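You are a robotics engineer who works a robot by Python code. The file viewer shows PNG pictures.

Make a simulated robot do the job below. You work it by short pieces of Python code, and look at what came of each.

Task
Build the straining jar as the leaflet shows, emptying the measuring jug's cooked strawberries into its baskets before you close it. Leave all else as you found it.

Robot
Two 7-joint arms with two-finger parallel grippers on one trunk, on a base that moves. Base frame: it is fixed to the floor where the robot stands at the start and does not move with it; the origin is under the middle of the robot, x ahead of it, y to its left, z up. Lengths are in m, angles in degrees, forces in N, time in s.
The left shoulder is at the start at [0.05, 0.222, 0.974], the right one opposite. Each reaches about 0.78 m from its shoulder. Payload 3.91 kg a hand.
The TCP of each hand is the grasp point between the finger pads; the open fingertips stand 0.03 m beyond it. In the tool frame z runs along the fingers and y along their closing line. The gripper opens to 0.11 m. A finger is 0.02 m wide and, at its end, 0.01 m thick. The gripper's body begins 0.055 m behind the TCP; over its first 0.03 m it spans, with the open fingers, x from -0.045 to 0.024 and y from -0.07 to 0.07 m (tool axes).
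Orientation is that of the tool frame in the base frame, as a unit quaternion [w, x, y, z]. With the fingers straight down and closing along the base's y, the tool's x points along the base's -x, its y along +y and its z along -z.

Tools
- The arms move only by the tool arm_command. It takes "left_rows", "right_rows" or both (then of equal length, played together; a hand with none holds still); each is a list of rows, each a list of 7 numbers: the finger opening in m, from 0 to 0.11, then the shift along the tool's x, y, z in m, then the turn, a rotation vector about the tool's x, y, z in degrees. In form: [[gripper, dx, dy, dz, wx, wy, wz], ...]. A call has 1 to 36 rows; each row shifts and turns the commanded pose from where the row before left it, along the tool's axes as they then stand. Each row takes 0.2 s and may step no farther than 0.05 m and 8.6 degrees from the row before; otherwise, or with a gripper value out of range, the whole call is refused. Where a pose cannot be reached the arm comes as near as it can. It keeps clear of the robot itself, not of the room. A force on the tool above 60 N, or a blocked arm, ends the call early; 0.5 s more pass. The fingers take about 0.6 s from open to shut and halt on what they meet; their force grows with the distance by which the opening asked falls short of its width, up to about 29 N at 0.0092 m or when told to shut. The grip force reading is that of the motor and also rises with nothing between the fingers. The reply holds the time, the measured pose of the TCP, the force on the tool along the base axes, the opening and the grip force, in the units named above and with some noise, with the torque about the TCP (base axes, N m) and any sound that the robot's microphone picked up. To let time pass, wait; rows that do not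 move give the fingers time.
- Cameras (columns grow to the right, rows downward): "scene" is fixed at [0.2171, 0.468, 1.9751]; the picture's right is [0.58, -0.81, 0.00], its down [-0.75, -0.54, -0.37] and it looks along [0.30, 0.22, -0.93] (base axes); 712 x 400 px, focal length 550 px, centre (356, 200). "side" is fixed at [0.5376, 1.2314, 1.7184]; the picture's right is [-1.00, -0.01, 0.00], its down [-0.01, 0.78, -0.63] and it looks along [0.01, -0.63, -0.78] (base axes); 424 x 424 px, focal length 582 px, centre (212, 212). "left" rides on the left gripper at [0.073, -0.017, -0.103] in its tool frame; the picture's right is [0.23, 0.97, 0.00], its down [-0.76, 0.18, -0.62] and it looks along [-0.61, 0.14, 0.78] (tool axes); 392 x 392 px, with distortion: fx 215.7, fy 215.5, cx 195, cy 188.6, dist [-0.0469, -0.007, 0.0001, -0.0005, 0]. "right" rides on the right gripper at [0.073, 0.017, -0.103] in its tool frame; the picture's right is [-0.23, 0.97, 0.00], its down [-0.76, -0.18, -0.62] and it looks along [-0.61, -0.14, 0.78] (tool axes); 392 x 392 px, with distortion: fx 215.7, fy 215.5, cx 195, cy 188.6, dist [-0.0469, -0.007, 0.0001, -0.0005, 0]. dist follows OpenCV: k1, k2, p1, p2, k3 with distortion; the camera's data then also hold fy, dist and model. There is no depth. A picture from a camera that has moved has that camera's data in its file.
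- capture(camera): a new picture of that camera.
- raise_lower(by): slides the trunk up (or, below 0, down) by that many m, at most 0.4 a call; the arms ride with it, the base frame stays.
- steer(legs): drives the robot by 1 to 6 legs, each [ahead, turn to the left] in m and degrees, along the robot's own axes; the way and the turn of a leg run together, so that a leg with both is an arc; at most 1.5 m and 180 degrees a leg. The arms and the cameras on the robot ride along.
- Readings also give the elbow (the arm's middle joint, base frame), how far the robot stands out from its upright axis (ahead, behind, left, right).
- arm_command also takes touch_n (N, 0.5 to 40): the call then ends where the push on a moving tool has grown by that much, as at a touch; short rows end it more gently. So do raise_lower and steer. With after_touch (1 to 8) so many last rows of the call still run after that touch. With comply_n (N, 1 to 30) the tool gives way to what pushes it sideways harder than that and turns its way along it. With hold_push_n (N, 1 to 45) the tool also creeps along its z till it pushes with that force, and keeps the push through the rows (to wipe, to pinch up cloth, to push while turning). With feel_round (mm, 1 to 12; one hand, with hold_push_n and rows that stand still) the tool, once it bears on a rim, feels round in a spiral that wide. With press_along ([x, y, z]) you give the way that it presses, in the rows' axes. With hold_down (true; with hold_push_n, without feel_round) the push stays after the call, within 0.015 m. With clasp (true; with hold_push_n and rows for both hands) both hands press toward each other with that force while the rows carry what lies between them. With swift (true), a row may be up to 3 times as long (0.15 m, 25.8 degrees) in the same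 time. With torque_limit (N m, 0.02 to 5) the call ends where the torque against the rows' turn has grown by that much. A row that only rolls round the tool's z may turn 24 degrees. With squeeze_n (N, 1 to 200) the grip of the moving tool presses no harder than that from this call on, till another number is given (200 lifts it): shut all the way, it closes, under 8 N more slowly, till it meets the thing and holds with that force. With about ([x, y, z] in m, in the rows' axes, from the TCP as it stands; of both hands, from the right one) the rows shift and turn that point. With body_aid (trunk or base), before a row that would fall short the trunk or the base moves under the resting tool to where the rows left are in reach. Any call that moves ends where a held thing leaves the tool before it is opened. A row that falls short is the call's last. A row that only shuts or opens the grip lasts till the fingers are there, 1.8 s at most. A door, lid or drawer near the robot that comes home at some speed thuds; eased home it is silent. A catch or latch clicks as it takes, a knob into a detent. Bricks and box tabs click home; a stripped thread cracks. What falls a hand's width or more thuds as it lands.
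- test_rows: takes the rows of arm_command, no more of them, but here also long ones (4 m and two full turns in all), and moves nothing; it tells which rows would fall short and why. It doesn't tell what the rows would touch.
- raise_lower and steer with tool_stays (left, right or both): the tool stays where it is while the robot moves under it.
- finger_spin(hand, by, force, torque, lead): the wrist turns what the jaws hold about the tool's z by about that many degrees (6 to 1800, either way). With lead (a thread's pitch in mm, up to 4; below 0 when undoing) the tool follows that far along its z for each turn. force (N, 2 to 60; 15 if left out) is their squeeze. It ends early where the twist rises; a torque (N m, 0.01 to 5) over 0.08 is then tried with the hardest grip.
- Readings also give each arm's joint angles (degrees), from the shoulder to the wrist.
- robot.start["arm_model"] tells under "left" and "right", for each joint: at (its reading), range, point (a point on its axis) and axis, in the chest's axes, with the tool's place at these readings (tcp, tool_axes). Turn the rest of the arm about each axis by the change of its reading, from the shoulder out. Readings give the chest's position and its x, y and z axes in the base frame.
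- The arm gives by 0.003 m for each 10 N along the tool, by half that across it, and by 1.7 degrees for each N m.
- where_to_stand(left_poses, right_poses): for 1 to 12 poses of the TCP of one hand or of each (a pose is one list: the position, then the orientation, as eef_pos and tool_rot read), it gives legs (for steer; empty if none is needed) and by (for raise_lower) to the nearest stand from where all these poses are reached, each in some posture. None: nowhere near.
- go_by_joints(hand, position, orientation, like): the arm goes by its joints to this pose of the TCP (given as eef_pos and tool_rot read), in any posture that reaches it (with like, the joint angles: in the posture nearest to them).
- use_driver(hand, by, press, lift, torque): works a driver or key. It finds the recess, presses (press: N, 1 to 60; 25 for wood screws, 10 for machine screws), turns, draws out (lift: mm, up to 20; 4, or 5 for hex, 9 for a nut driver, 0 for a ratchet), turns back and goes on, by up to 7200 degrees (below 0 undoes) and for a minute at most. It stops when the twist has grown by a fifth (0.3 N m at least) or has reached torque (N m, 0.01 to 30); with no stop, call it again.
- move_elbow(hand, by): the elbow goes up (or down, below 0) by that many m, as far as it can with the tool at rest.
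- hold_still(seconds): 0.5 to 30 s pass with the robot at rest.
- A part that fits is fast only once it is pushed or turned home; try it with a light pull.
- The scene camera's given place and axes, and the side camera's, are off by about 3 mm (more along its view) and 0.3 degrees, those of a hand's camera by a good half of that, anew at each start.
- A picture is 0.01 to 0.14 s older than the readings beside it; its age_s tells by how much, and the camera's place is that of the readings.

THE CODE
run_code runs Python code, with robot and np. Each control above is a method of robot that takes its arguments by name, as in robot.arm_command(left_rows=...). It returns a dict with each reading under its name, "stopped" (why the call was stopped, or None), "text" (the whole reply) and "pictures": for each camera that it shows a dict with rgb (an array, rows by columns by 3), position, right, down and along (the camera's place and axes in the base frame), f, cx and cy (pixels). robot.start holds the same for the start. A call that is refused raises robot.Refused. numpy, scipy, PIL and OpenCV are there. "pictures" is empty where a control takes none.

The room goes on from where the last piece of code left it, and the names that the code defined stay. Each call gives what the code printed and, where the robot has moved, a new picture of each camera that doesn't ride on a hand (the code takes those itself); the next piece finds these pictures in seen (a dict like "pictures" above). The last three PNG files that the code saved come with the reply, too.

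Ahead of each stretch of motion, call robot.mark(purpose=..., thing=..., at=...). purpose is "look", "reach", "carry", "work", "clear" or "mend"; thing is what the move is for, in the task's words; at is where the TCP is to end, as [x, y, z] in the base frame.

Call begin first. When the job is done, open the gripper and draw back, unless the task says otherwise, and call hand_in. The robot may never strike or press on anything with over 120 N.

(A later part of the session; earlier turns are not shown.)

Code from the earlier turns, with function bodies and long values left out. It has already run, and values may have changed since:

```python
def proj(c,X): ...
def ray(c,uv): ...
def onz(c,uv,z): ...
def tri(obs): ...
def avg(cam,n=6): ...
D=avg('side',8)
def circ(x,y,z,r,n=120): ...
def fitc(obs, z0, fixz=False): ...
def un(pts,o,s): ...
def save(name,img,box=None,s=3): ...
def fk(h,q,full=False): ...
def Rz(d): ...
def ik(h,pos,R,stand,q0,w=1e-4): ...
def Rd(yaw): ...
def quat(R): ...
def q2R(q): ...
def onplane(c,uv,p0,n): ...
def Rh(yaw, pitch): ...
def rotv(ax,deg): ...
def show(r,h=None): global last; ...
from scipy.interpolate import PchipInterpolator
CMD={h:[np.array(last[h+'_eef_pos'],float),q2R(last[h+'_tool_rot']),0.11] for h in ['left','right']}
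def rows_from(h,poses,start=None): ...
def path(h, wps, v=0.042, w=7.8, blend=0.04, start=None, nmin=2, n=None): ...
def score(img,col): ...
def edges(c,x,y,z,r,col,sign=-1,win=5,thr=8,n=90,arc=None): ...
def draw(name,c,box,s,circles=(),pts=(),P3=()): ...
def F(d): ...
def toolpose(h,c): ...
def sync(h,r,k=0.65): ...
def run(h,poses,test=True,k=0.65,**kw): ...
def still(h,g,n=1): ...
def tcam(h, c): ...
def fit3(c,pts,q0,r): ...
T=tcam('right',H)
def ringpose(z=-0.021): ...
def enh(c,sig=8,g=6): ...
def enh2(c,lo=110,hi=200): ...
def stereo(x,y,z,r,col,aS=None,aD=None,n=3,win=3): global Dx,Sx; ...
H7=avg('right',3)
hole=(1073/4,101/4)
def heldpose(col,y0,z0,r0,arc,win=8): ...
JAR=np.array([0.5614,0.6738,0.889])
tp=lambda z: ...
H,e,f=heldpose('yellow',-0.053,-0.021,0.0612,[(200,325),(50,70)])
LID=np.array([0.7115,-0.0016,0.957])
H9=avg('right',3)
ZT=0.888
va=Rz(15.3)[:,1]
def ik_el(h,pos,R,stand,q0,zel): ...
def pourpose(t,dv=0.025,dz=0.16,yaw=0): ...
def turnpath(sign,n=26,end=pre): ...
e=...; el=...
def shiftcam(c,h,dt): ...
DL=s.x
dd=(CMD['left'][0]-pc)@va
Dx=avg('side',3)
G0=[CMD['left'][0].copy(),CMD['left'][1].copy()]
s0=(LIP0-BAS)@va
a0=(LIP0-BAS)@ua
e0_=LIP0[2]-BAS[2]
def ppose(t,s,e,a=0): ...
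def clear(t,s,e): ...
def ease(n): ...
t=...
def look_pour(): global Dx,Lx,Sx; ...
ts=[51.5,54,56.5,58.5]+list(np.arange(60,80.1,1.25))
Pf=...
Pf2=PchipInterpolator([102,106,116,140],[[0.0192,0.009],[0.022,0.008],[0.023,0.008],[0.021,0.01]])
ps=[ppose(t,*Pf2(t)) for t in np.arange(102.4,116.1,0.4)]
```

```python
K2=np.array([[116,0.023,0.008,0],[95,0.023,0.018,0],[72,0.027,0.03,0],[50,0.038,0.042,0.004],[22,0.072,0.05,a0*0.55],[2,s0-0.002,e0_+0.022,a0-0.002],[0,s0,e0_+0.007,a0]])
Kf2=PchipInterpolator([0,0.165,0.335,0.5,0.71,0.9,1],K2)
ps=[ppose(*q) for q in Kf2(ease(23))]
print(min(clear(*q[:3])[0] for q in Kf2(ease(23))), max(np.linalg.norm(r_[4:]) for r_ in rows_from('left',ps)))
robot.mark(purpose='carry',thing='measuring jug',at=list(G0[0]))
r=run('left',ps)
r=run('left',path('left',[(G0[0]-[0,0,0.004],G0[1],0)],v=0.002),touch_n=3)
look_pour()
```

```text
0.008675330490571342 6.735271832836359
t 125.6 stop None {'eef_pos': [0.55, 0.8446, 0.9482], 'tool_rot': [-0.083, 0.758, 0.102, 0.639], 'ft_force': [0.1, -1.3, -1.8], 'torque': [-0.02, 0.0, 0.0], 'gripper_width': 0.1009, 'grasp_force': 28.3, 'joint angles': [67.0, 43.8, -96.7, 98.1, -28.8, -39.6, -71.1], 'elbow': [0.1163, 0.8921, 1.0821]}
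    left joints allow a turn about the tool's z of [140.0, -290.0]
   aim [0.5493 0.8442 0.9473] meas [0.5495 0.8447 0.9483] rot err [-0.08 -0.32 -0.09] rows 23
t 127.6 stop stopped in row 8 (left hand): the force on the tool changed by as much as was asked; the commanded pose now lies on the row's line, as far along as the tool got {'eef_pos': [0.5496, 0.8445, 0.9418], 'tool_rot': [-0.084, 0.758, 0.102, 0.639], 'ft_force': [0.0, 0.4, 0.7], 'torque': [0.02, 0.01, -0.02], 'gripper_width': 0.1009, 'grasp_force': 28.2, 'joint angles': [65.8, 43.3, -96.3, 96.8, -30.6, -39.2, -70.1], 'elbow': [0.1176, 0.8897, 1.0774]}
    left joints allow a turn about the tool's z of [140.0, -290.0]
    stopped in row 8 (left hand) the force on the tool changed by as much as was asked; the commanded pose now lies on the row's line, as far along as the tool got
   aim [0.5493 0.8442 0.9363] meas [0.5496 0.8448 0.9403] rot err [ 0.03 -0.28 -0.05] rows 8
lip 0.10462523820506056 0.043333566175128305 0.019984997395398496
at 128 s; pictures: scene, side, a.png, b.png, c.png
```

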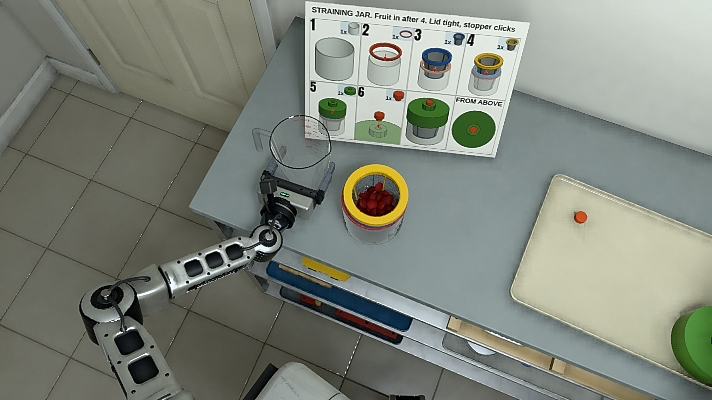

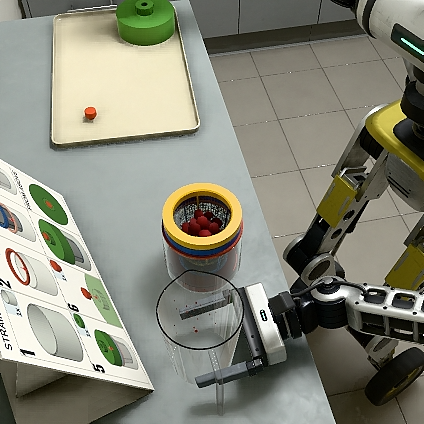

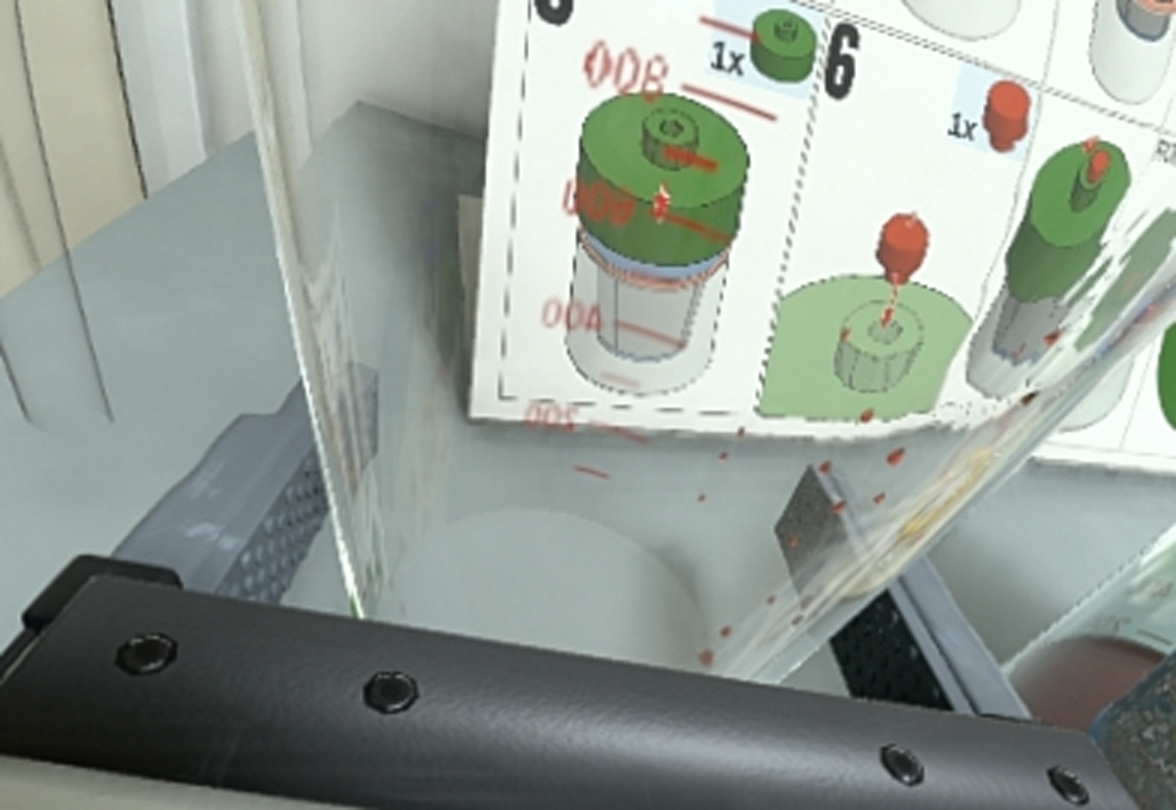

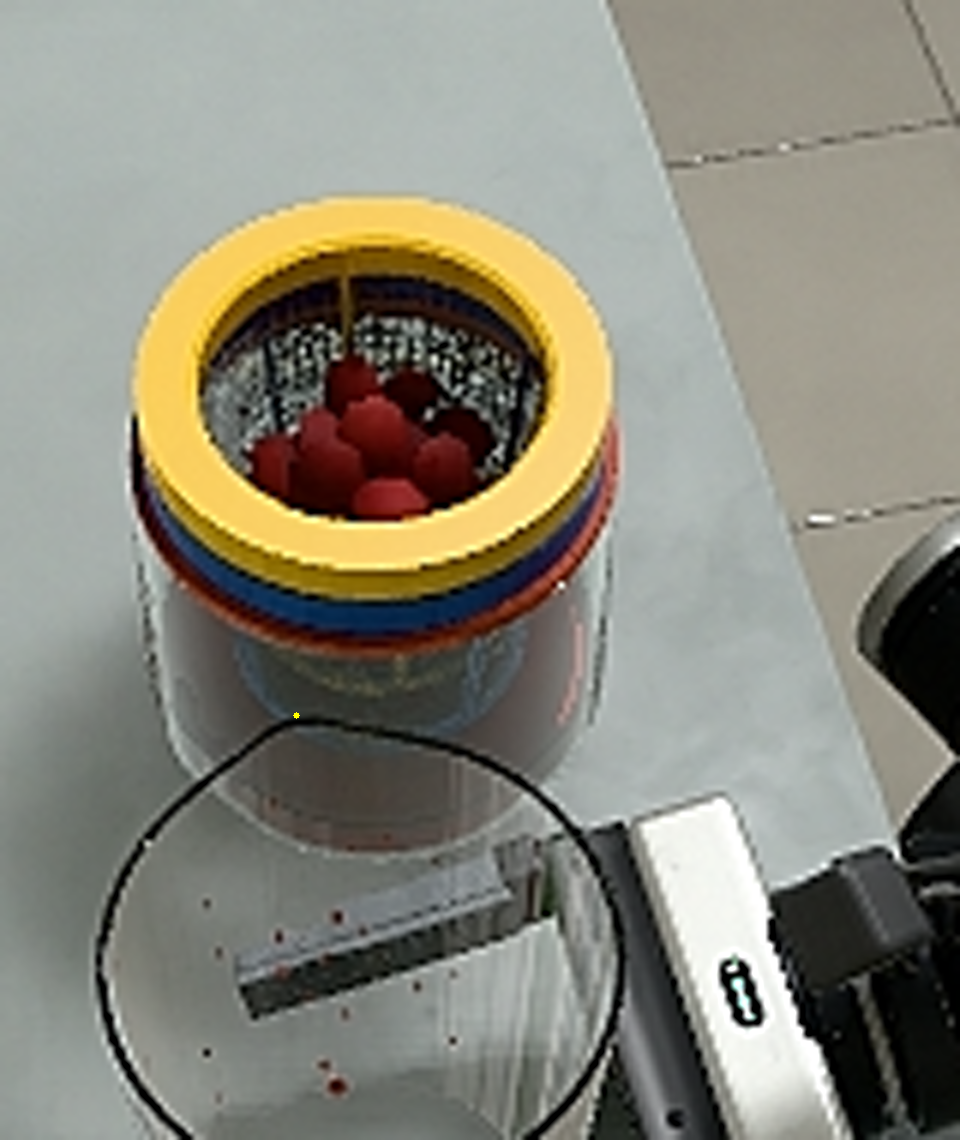

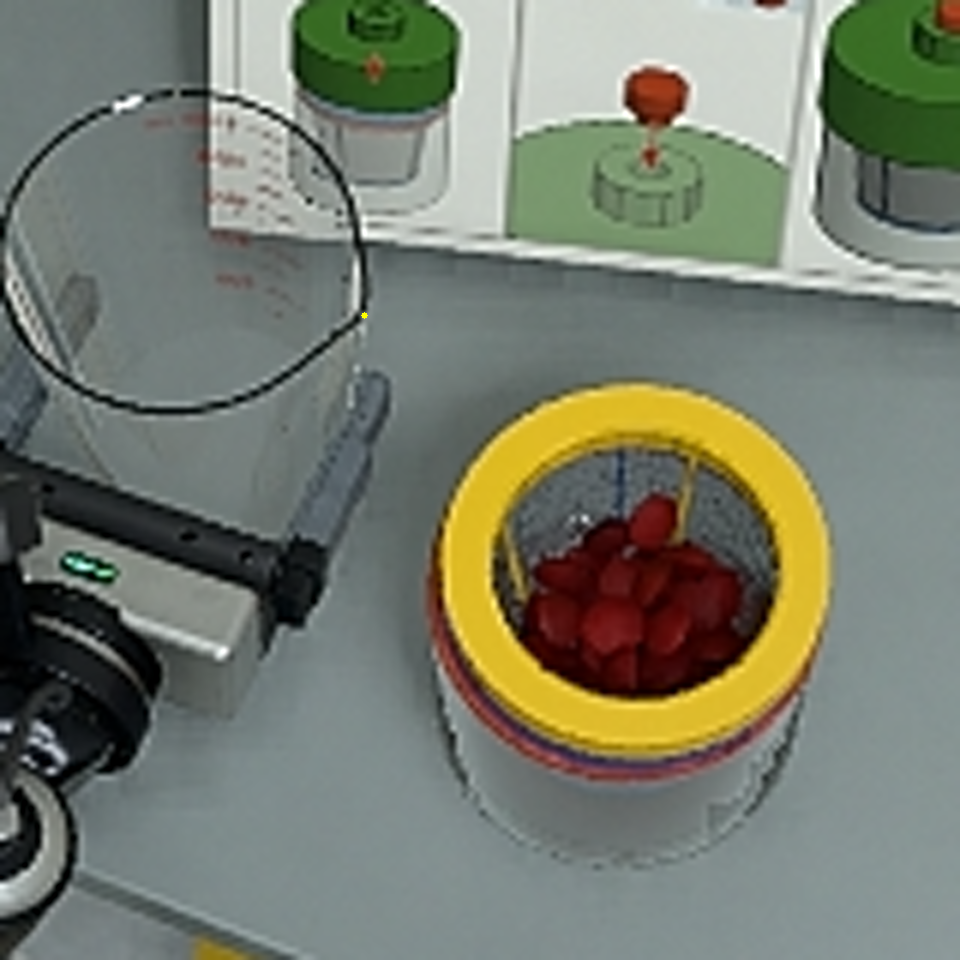

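```python
p,R,_=CMD['left']
robot.mark(purpose='clear',thing='measuring jug',at=list(p-0.08*R[:,2]))
r=run('left',still('left',0.11))
Rj=Rh(3,4); hj=np.array([JAR[0],JAR[1],ZT+0.055])
robot.mark(purpose='reach',thing='jar',at=list(hj-0.065*Rj[:,2]))
ps=path('left',[(p-0.09*R[:,2],R,0.11),(p-0.16*R[:,2]-0.04*va-[0,0,0.008],Rh(12,8),0.11),(hj-0.125*Rj[:,2],Rj,0.11),(hj-0.082*Rj[:,2],Rj,0.11)],v=0.026,blend=0.025)
for q,Rq,_ in ps:
    tp_=[q+Rq@[0,sy*y,0.032] for sy in(1,-1) for y in (0.055,0.066)]
    print(round(min(np.hypot(*(t-JAR)[:2]) for t in tp_)-0.064,3),end=' ')
r=run('left',ps)
Lx=shiftcam(avg('left',4),'left',DL)
draw('a.png',Lx,(0,0,392,270),4,[(JAR[0],JAR[1],ZT+h,0.064) for h in (0.005,0.055,0.103)])
print('yellow',stereo(0.562,0.673,1.009,0.0625,'yellow',win=5))
save('b.png',Dx['rgb'],(140,160,340,320),6)
```

```text
t 128.2 stop None {'eef_pos': [0.5496, 0.8446, 0.9418], 'tool_rot': [-0.085, 0.758, 0.102, 0.639], 'ft_force': [0.1, -0.1, 0.3], 'mean force': [0.22, -0.03, 0.03], 'torque': [0.01, 0.0, -0.02], 'gripper_width': 0.1099, 'grasp_force': 0.1, 'joint angles': [65.8, 43.3, -96.3, 96.8, -30.6, -39.2, -70.1], 'elbow': [0.1176, 0.8897, 1.0774]}
    left_mean force [0.22, -0.03, 0.03]
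    right_mean force [-0.27, -0.03, 0.0]
    left joints allow a turn about the tool's z of [140.0, -290.0]
   aim [0.5496 0.8448 0.9403] meas [0.5495 0.8449 0.9403] rot err [0.05 0.01 0.04] rows 1
0.053 0.045 0.039 0.038 0.037 0.037 0.043 0.043 0.037 0.036 0.039 0.031 0.016 0.01 t 131.5 stop None {'eef_pos': [0.4799, 0.6692, 0.9496], 'tool_rot': [-0.02, 0.733, 0.018, 0.68], 'ft_force': [-0.4, 0.1, 0.1], 'torque': [-0.02, -0.01, -0.02], 'gripper_width': 0.1099, 'grasp_force': 0.0, 'joint angles': [56.8, 40.5, -101.1, 121.4, -42.7, -56.9, -78.0], 'elbow': [0.1187, 0.8753, 1.038]}
    left joints allow a turn about the tool's z of [130.0, -310.0]
   aim [0.4797 0.6695 0.9487] meas [0.4794 0.6691 0.9492] rot err [0.26 0.27 0.07] rows 14
yellow {'x': 0.561, 'y': 0.6693, 'z': 1.0116, 'r': 0.0631, 'rms': 0.002}
at 131 s; pictures: scene, side, a.png, b.png
```

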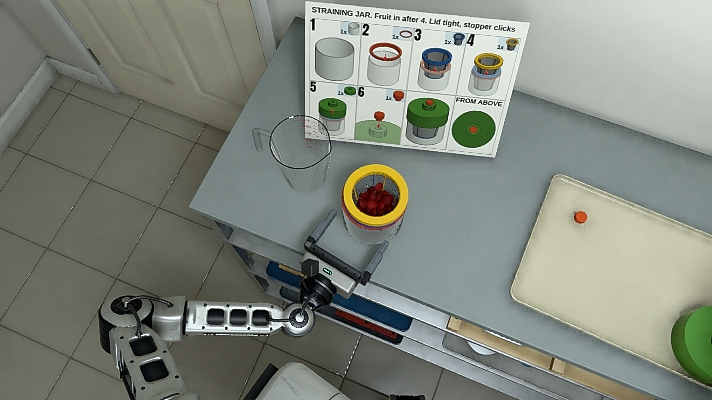

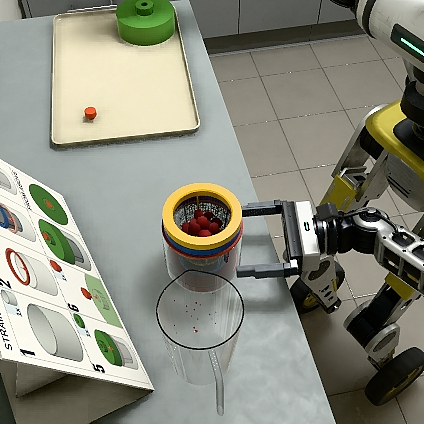

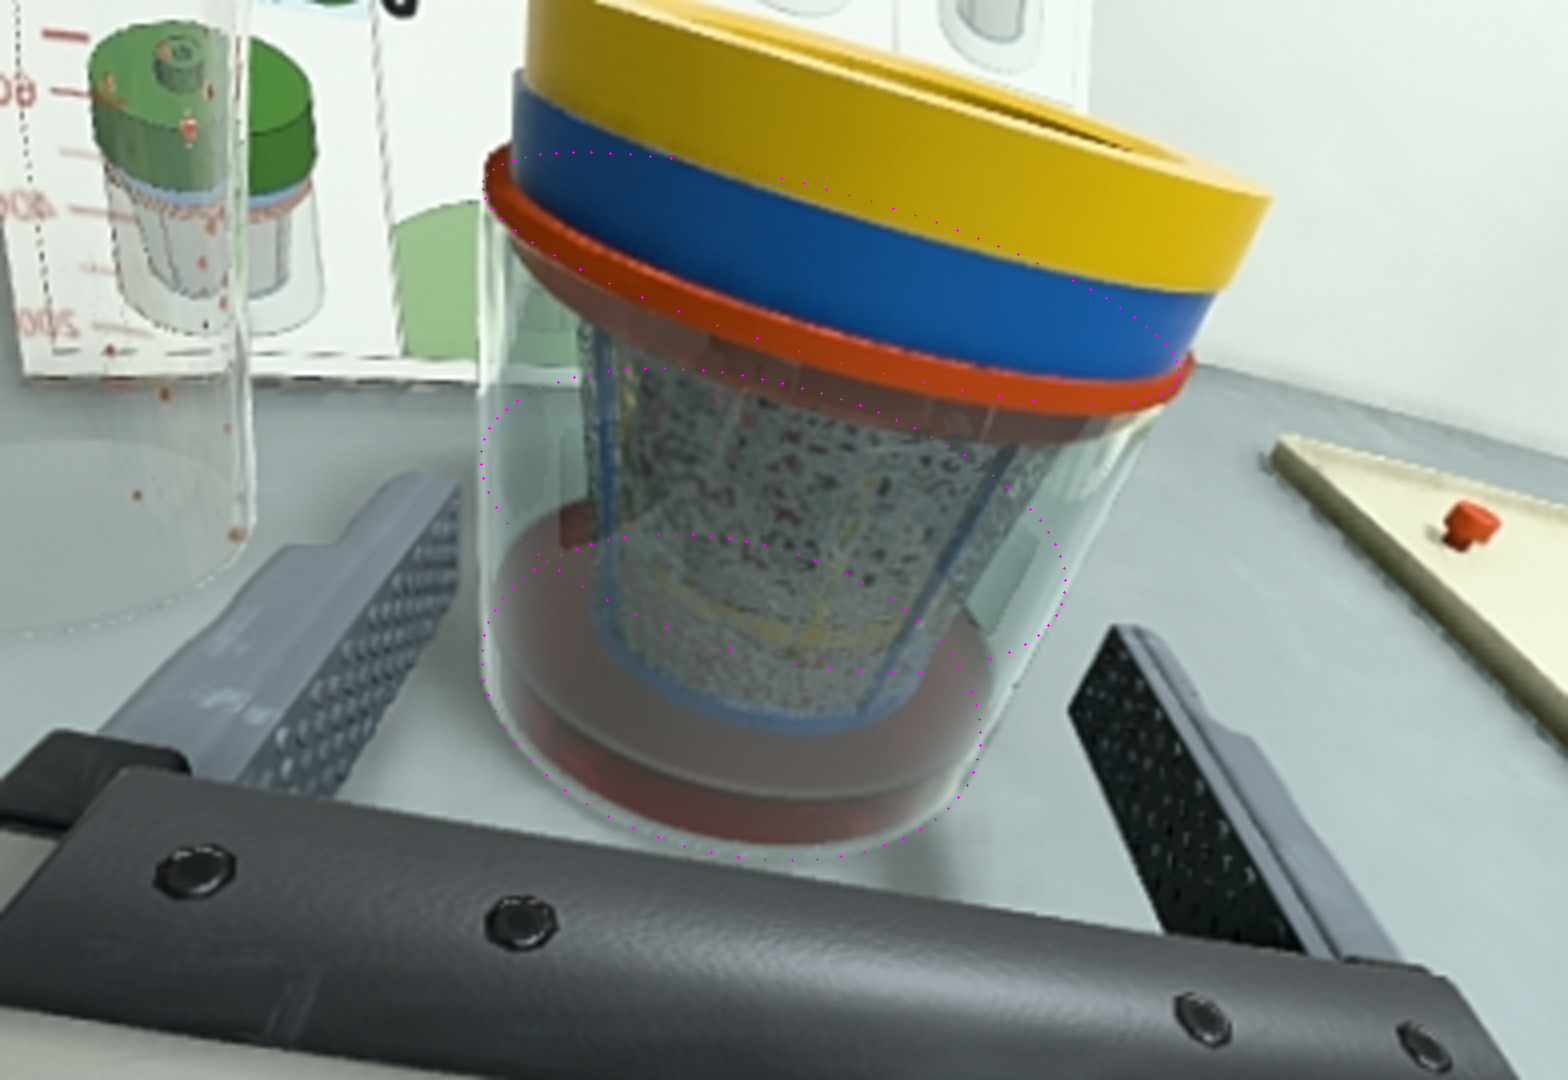

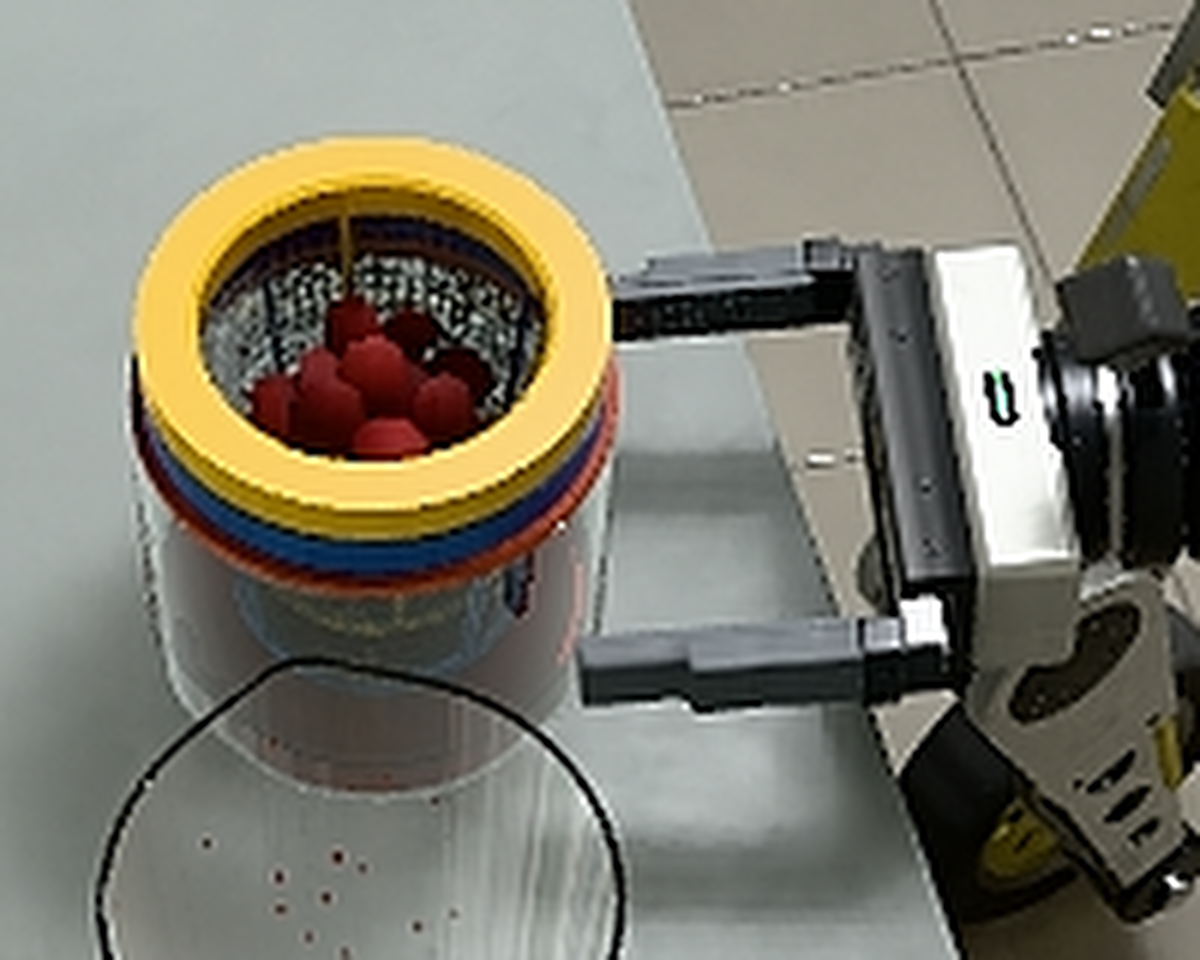

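```python
def sil(c,uv,C):
    d=ray(c,uv);o=c['position']; t=((C-o)[:2]@d[:2])/(d[:2]@d[:2]); X=o+t*d; return round(float(np.hypot(*(X-C)[:2])),4),round(float(X[2]),4)
for n,a,b in [('jar',(476,430),(1075,585)),('ring',(484,175),(1195,362)),('blue',(513,120),(1200,330)),('yel',(527,40),(1250,243))]:
    print(n,sil(Lx,np.array(a)/4,JAR),sil(Lx,np.array(b)/4,JAR))
L5=Lx
e9=edges(H9,LID[0],LID[1],0.94,0.069,'green',-1,6,thr=3)
print(F(fitc([(H9,e9),(H7,el)],0.94)),F(fitc([(H9,e9)],0.94,True)))
print('hole',tri([(H7,hole),(H9,(50+591/4,528/4)),(D,(45+893/9,40/9))]))
f=F(fitc([(H9,e9)],0.94,True)); dd=CMD['right'][0]-toolpose('right',H9)[0]
t=np.array([f['x'],f['y'],0.9745])+dd
robot.mark(purpose='reach',thing='green lid',at=list(t))
r=run('right',path('right',[(t+[0,0,0.006],Rd(120),0.062)],v=0.018))
H,e,f=heldpose('green',0,-0.04,0.069,[(90,260)]);print(f)
T=tcam('right',H)
draw('a.png',T,(30,0,370,260),4,[(0,0,-0.04,0.069),(0,0,-0.0225,0.0218)],e)
print(F(fitc([(H9,e9),(H,e)],0.94)))
```

```text
jar (0.0649, 0.9492) (0.0646, 0.9498)
ring (0.0638, 0.9927) (0.0652, 0.9948)
blue (0.0596, 1.001) (0.0636, 0.9994)
yel (0.0581, 1.0119) (0.0644, 1.0133)
Traceback (most recent call last):
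  File "code55", line 8, in <module>
    print(F(fitc([(H9,e9),(H7,el)],0.94)),F(fitc([(H9,e9)],0.94,True)))
            ~~~~^^^^^^^^^^^^^^^^^^^^^^^^
  File "code4", line 7, in fitc
    pts=np.array([onz(c,p,z0) for c,ps in obs for p in ps]); m=pts.mean(0)
                  ~~~^^^^^^^^
  File "code3", line 22, in onz
    d=ray(c,uv); return c['position']+d*(z-c['position'][2])/d[2]
  File "code3", line 13, in ray
    u,v=uv
    ^^^
TypeError: cannot unpack non-iterable numpy.float64 object
at 131 s; pictures: none, as the robot has not moved
```

```python
el7=edges(H7,0.712,0.0,0.94,0.069,'green',-1,9,arc=[(20,140)],thr=3)
print(F(fitc([(H9,e9),(H7,el7)],0.94)),F(fitc([(H9,e9)],0.94,True)))
print('hole',tri([(H7,hole),(H9,(50+591/4,528/4)),(D,(45+893/9,40/9))]))
f=F(fitc([(H9,e9)],0.94,True)); dd=CMD['right'][0]-toolpose('right',H9)[0]
t=np.array([f['x'],f['y'],0.9755])+dd; print(t,dd)
robot.mark(purpose='reach',thing='green lid',at=list(t))
r=run('right',path('right',[(t,Rd(120),0.062)],v=0.008),touch_n=3)
H,e,f=heldpose('green',0,-0.0355,0.069,[(90,260)]);print(f)
T=tcam('right',H)
draw('a.png',T,(30,0,370,260),4,[(0,0,-0.0355,0.069),(0,0,-0.0185,0.0218)],e)
print(F(fitc([(H9,e9),(H,e)],0.94)))
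```

```text
{'x': 0.7116, 'y': -0.0017, 'z': 0.9374, 'r': 0.0696, 'rms': 0.0009} {'x': 0.7121, 'y': -0.0028, 'z': 0.94, 'r': 0.0686, 'rms': 0.001}
hole (array([ 0.7117, -0.0018,  0.9564]), [array([-1.21,  0.32]), array([0.05, 0.52]), array([ 0.33, -0.04])])
[ 0.7111 -0.0033  0.9746] [-0.001  -0.0005 -0.0009]
t 133.9 stop None {'eef_pos': [0.7117, -0.0029, 0.9742], 'tool_rot': [0.001, 0.866, -0.5, 0.001], 'ft_force': [0.3, -0.2, 0.4], 'torque': [0.0, 0.03, 0.0], 'gripper_width': 0.0632, 'grasp_force': 0.0, 'joint angles': [108.7, 104.0, -104.2, 77.5, 84.6, -92.9, -112.0], 'elbow': [0.4227, -0.0211, 1.1557]}
    right joints allow a turn about the tool's z of [280.0, -60.0]
   aim [ 0.7111 -0.0033  0.9746] meas [ 0.7115 -0.0028  0.9744] rot err [-0.17 -0.11  0.04] rows 8
(array([ 0.0007, -0.0006, -0.0373]), array([ 0.5092, -0.833 ]), np.float64(4.5686982798442966e-05))
{'x': 0.711, 'y': 0.0002, 'z': 0.9324, 'r': 0.0713, 'rms': 0.0009}
at 134 s; pictures: scene, side, a.png
```

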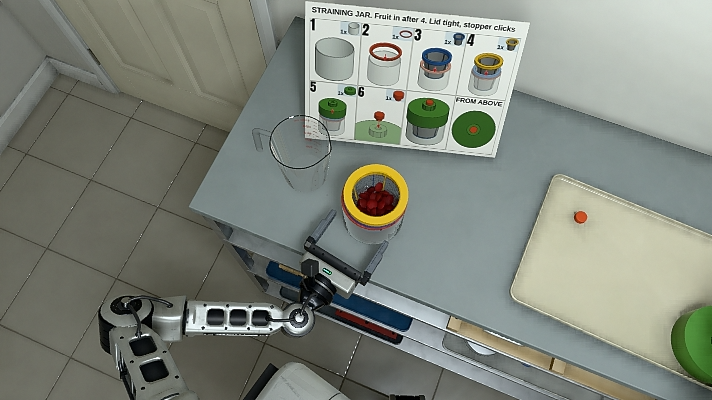

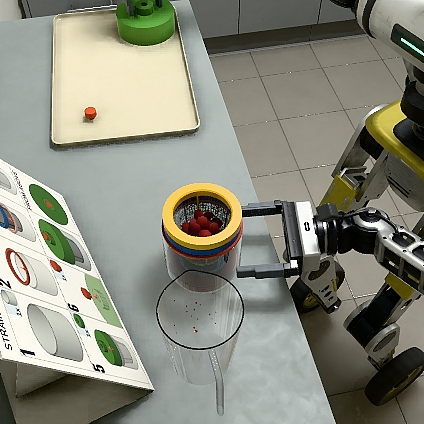

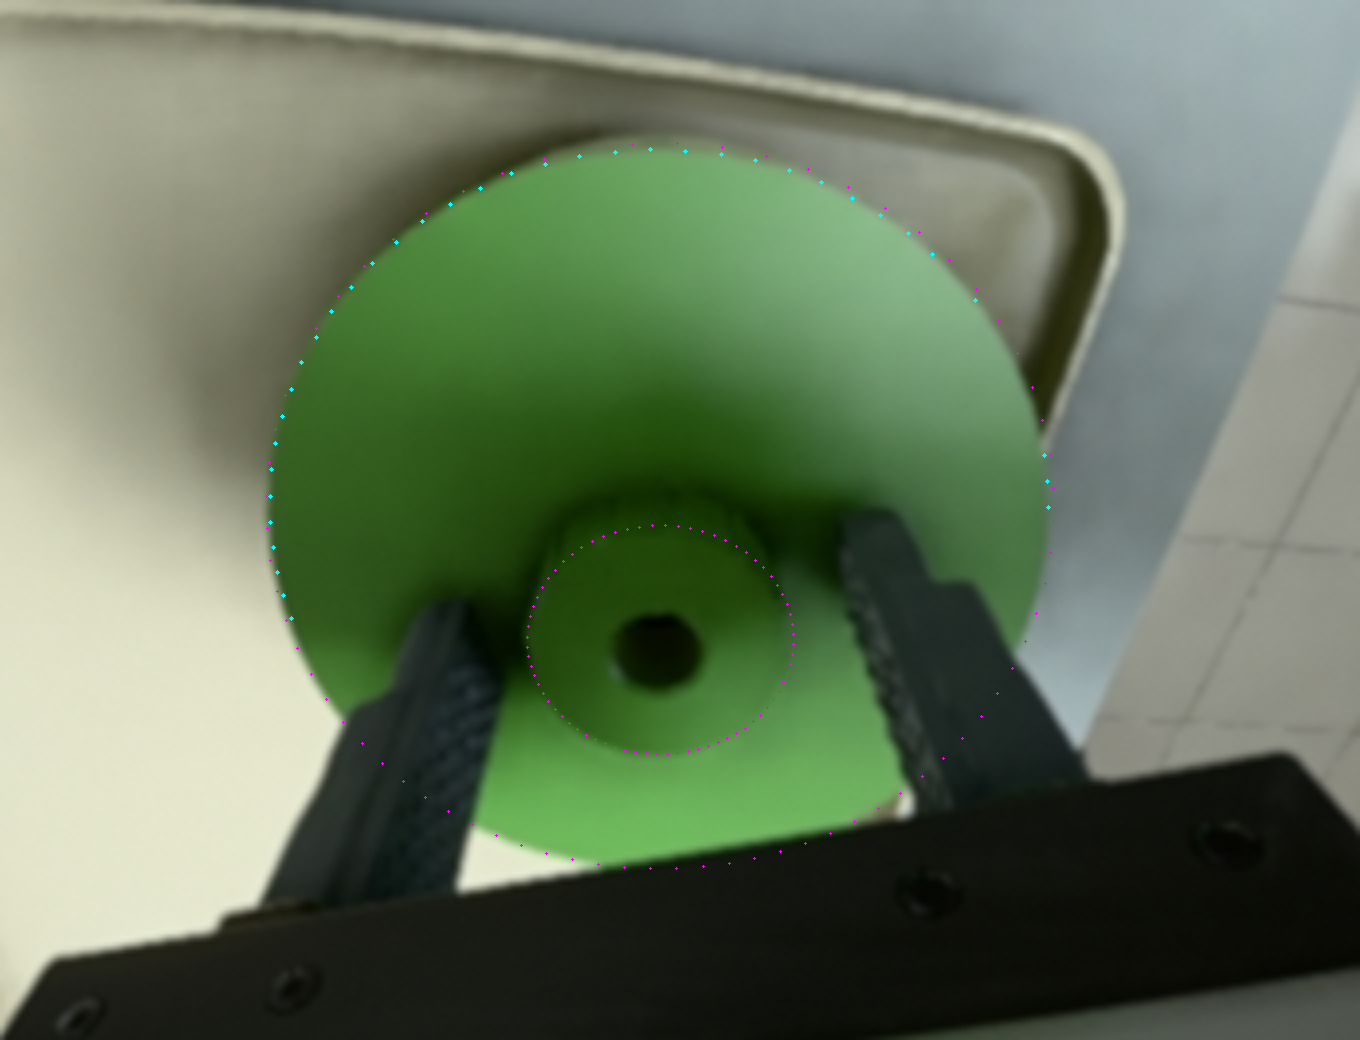

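```python
p,R,_=CMD['right']
t=p+Rz(120)@[0.0012,-0.0003,-0.004]
r=run('right',[((p+t)/2,Rd(120),0.058),(t,Rd(120),0.052),(t,Rd(120),0.0)],squeeze_n=200)
H,e0,f=heldpose('green',0,-0.0335,0.069,[(90,260)]);print(f)
assert r['right_gripper_width']>0.035
ZL=CMD['right'][0][2]; print('TCP above lid bottom',ZL-0.892)
robot.mark(purpose='carry',thing='green lid',at=[JAR[0],JAR[1],1.058])
p=CMD['right'][0]
ps=path('right',[((p[0],p[1],1.02),Rd(120),0),((p[0]-0.05,p[1]+0.22,1.125),Rd(160),0),((JAR[0],JAR[1]-0.001,1.13),Rd(245),0),((JAR[0],JAR[1]-0.001,1.102),Rd(245),0)],v=0.036,blend=0.04)
r=run('right',ps)
H,e,f=heldpose('green',0,-0.0335,0.069,[(90,260)]);print(f)
Lx=shiftcam(avg('left',3),'left',DL);Dx=avg('side',3);Sx=avg('scene',3)
draw('a.png',Lx,(0,0,392,200),4)
save('b.png',Dx['rgb'],(140,140,260,300),7)
draw('c.png',H,(30,0,370,260),3,[],e0)
```

```text
t 135.4 stop None {'eef_pos': [0.7114, -0.0014, 0.9724], 'tool_rot': [0.001, 0.866, -0.5, 0.001], 'ft_force': [-0.8, -0.8, 4.0], 'torque': [0.25, 0.02, 0.05], 'gripper_width': 0.0412, 'grasp_force': 29.1, 'joint angles': [108.4, 104.0, -104.4, 77.7, 84.9, -92.4, -111.8], 'elbow': [0.4227, -0.0211, 1.1557]}
    right joints allow a turn about the tool's z of [280.0, -60.0]
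   aim [ 0.711  -0.0018  0.9705] meas [ 0.7109 -0.0013  0.9729] rot err [-0.12 -0.02  0.02] rows 3
(array([ 0.0002,  0.0002, -0.0354]), array([ 1.1369, -0.7555]), np.float64(5.022013802059855e-05))
TCP above lid bottom 0.0800730589038906
t 140.7 stop None {'eef_pos': [0.5628, 0.6719, 1.1025], 'tool_rot': [0.0, 0.844, 0.536, 0.0], 'ft_force': [-0.2, -0.4, -2.0], 'torque': [-0.03, 0.02, -0.02], 'gripper_width': 0.0412, 'grasp_force': 29.3, 'joint angles': [104.2, 8.9, -89.6, 65.8, 101.8, -98.2, -153.0], 'elbow': [0.5502, 0.3873, 1.2459]}
    right joints allow a turn about the tool's z of [340.0, -20.0]
   aim [0.5614 0.6728 1.102 ] meas [0.5627 0.6717 1.1027] rot err [ 0.01 -0.06 -0.13] rows 24
(array([ 0.0004, -0.    , -0.0334]), array([-2.3679,  0.2554]), np.float64(9.29560893914369e-05))
at 141 s; pictures: scene, side, a.png, b.png, c.png
```

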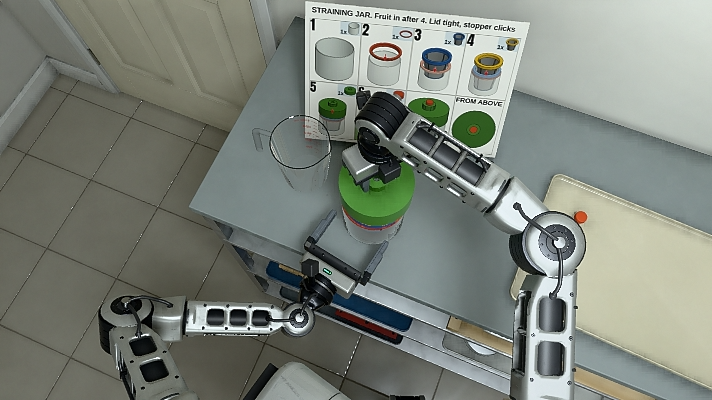

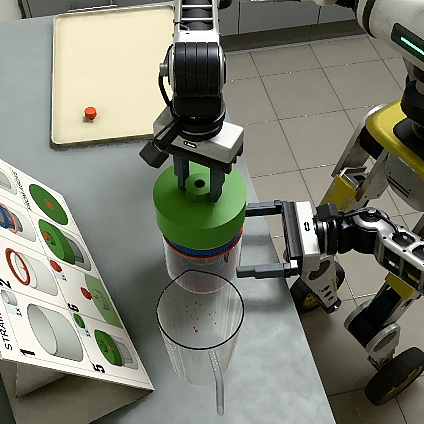

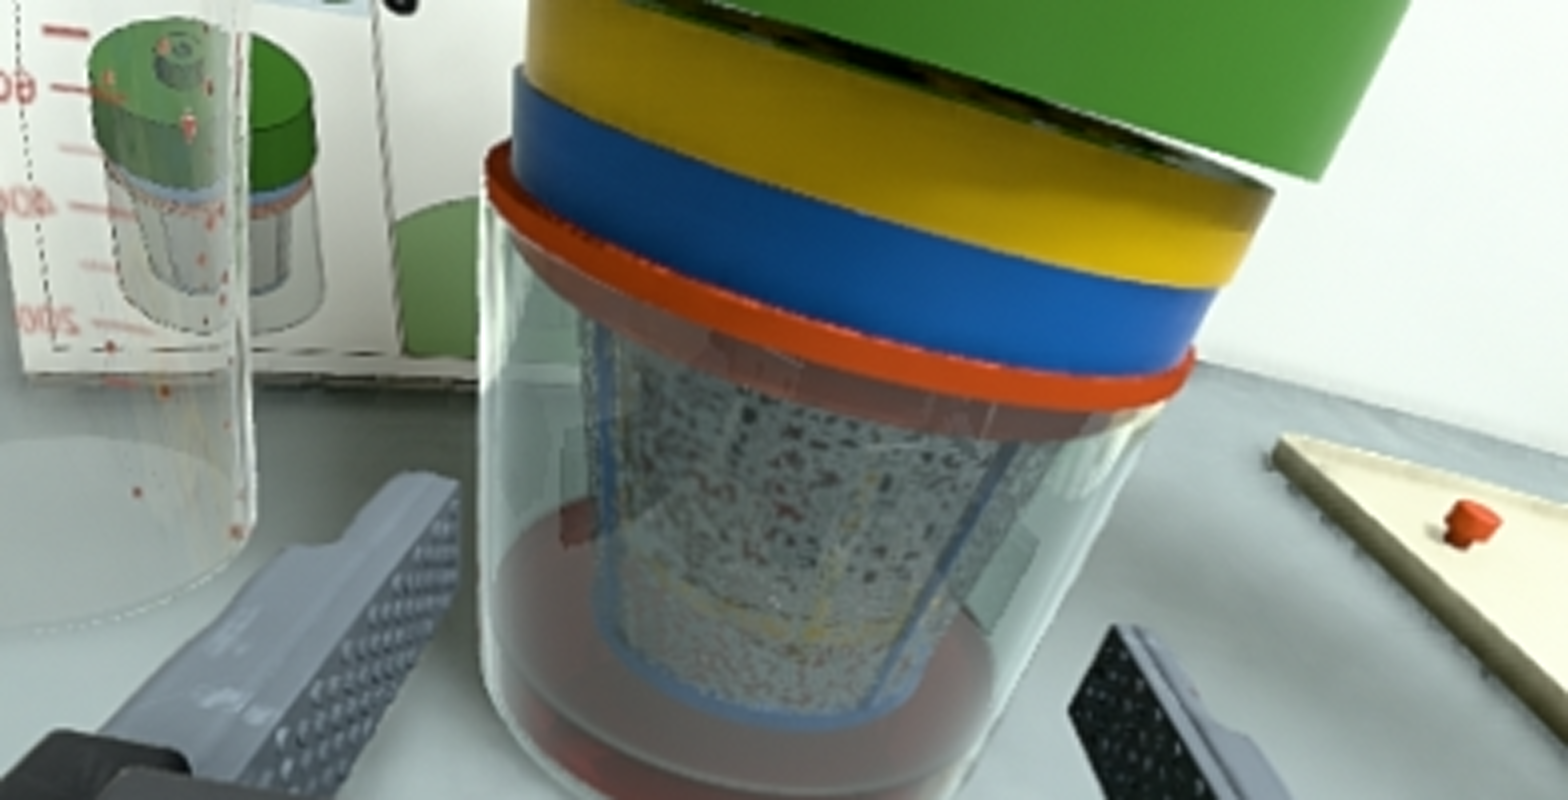

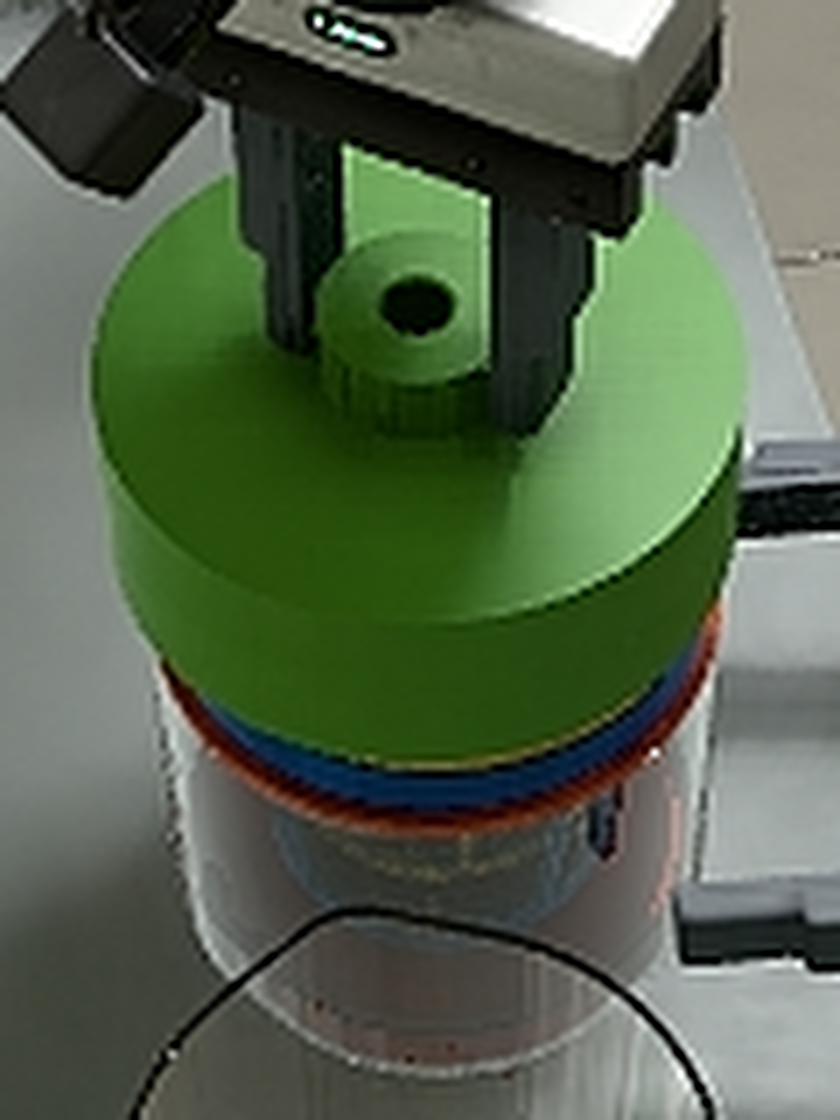

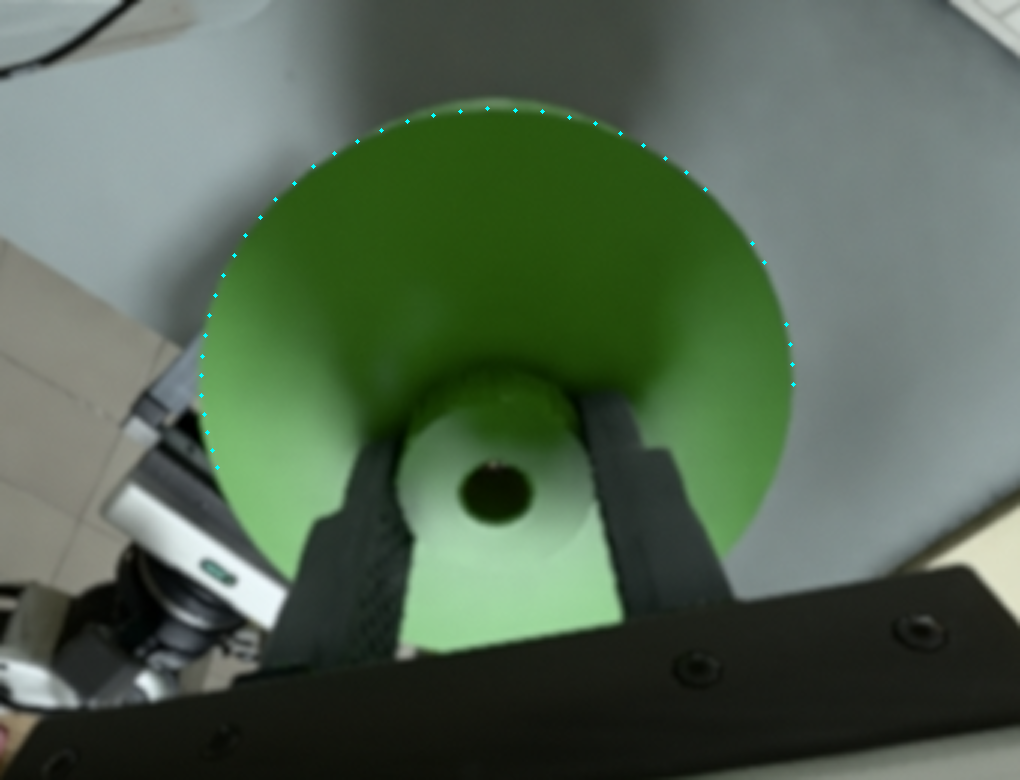

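```python
print('ring',sil(Lx,np.array((485,170))/4,JAR),sil(Lx,np.array((1197,358))/4,JAR))
print('yel',sil(Lx,np.array((528,36))/4,JAR),sil(Lx,np.array((1252,240))/4,JAR))
print('lid',sil(Lx,np.array((1323,178))/4,JAR),sil(Lx,np.array((1388,45))/4,JAR))
tD=un([(90,365),(105,455),(170,550),(290,610),(420,624),(560,603),(680,535),(735,440),(748,365),(725,280),(670,215),(200,192),(125,270)],(140,140),7)
eS=edges(Sx,0.5627,0.6717,1.064,0.0695,'green',-1,3,arc=[(95,125),(295,330)])
for z in [1.061,1.063,1.065]: print('top D',F(fitc([(Dx,tD)],z,True)))
bD=un([(150,650),(210,712),(300,752),(420,765),(540,748),(640,692),(715,600)],(140,140),7)
for z in [1.015,1.017,1.019]: print('bot D',F(fitc([(Dx,bD)],z,True)))
def oncyl(c,uv,C,r):
    d=ray(c,uv);o=c['position']; a=d[:2]@d[:2]; b=(o-C)[:2]@d[:2]; cc=(o-C)[:2]@(o-C)[:2]-r*r
    t=(-b-np.sqrt(max(b*b-a*cc,0)))/a; return o+t*d
C=np.array([0.5627,0.6717,0])
for uv in [(700,0),(900,60),(1100,120),(1250,163),(1320,182)]: print('lid edge',oncyl(Lx,np.array(uv)/4,C,0.0695))
for uv in [(610,0),(800,62),(1000,122),(1200,178),(1273,192)]: print('yel edge',oncyl(Lx,np.array(uv)/4,np.array([0.561,0.6705,0]),0.0612))
print('hole',onz(Dx,(140+418/7,140+305/7),1.083))
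save('a.png',Sx['rgb'],(325,150,425,250),10)
```

```text
ring (0.0637, 0.9928) (0.0652, 0.9949)
yel (0.0579, 1.0118) (0.0645, 1.0132)
lid (0.0696, 1.0238) (0.0693, 1.0409)
top D {'x': 0.5629, 'y': 0.667, 'z': 1.061, 'r': 0.0699, 'rms': 0.0005}
top D {'x': 0.5628, 'y': 0.6688, 'z': 1.063, 'r': 0.0697, 'rms': 0.0005}
top D {'x': 0.5627, 'y': 0.6705, 'z': 1.065, 'r': 0.0695, 'rms': 0.0005}
bot D {'x': 0.5638, 'y': 0.6696, 'z': 1.015, 'r': 0.0693, 'rms': 0.0004}
bot D {'x': 0.5637, 'y': 0.6712, 'z': 1.017, 'r': 0.0691, 'rms': 0.0004}
bot D {'x': 0.5637, 'y': 0.6728, 'z': 1.019, 'r': 0.0689, 'rms': 0.0004}
lid edge [0.4983 0.6979 1.0227]
lid edge [0.4934 0.6763 1.0225]
lid edge [0.4955 0.6539 1.0226]
lid edge [0.5052 0.6326 1.0231]
lid edge [0.5212 0.616  1.0234]
yel edge [0.515  0.7109 1.0201]
yel edge [0.5019 0.6865 1.0196]
yel edge [0.5002 0.6634 1.0195]
yel edge [0.5108 0.6356 1.0198]
yel edge [0.5308 0.6173 1.0202]
hole [0.5627 0.6694 1.083 ]
at 141 s; pictures: a.png
```

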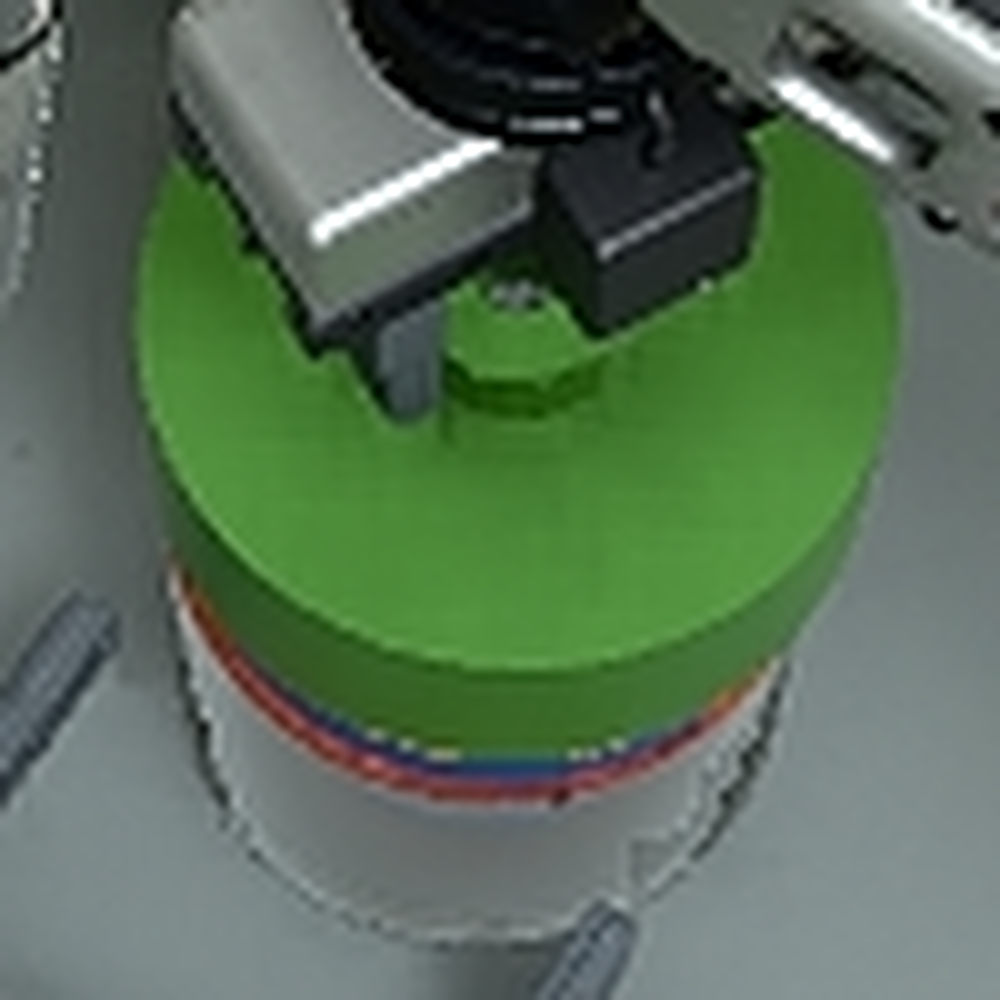

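```python
p,R,_=CMD['right']; print(p)
t=p+[-0.0021,-0.0002,0]
ps=path('right',[(t+[0,0,-0.002],Rd(245),0),(t+[0,0,-0.05],Rd(245),0)],v=0.003,blend=0.001)
r=run('right',ps,touch_n=3)
def look_lid():
    global Lx,Dx,Sx,H
    Lx=shiftcam(avg('left',2),'left',DL);Dx=avg('side',2);Sx=avg('scene',2);H=avg('right',2)
    draw('a.png',Lx,(0,0,392,240),4)
    save('b.png',Dx['rgb'],(140,140,260,300),6)
    draw('c.png',H,(30,0,370,260),2,[],e0)
look_lid()
```

```text
[0.5623 0.6721 1.1025]
t 144.4 stop stopped in row 16 (right hand): the force on the tool changed by as much as was asked; the commanded pose now lies on the row's line, as far along as the tool got {'eef_pos': [0.5618, 0.6738, 1.0621], 'tool_rot': [0.001, 0.843, 0.537, -0.002], 'ft_force': [0.8, 2.3, 0.3], 'torque': [-0.1, 0.1, -0.03], 'gripper_width': 0.0412, 'grasp_force': 29.3, 'joint angles': [100.0, 9.7, -90.6, 68.7, 98.9, -94.7, -151.4], 'elbow': [0.5585, 0.3855, 1.2253]}
    right joints allow a turn about the tool's z of [330.0, -20.0]
    stopped in row 16 (right hand) the force on the tool changed by as much as was asked; the commanded pose now lies on the row's line, as far along as the tool got
   aim [0.5602 0.6719 1.0525] meas [0.5604 0.6734 1.0628] rot err [-0.2   0.1  -0.09] rows 19
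at 144 s; pictures: scene, side, a.png, b.png, c.png
```

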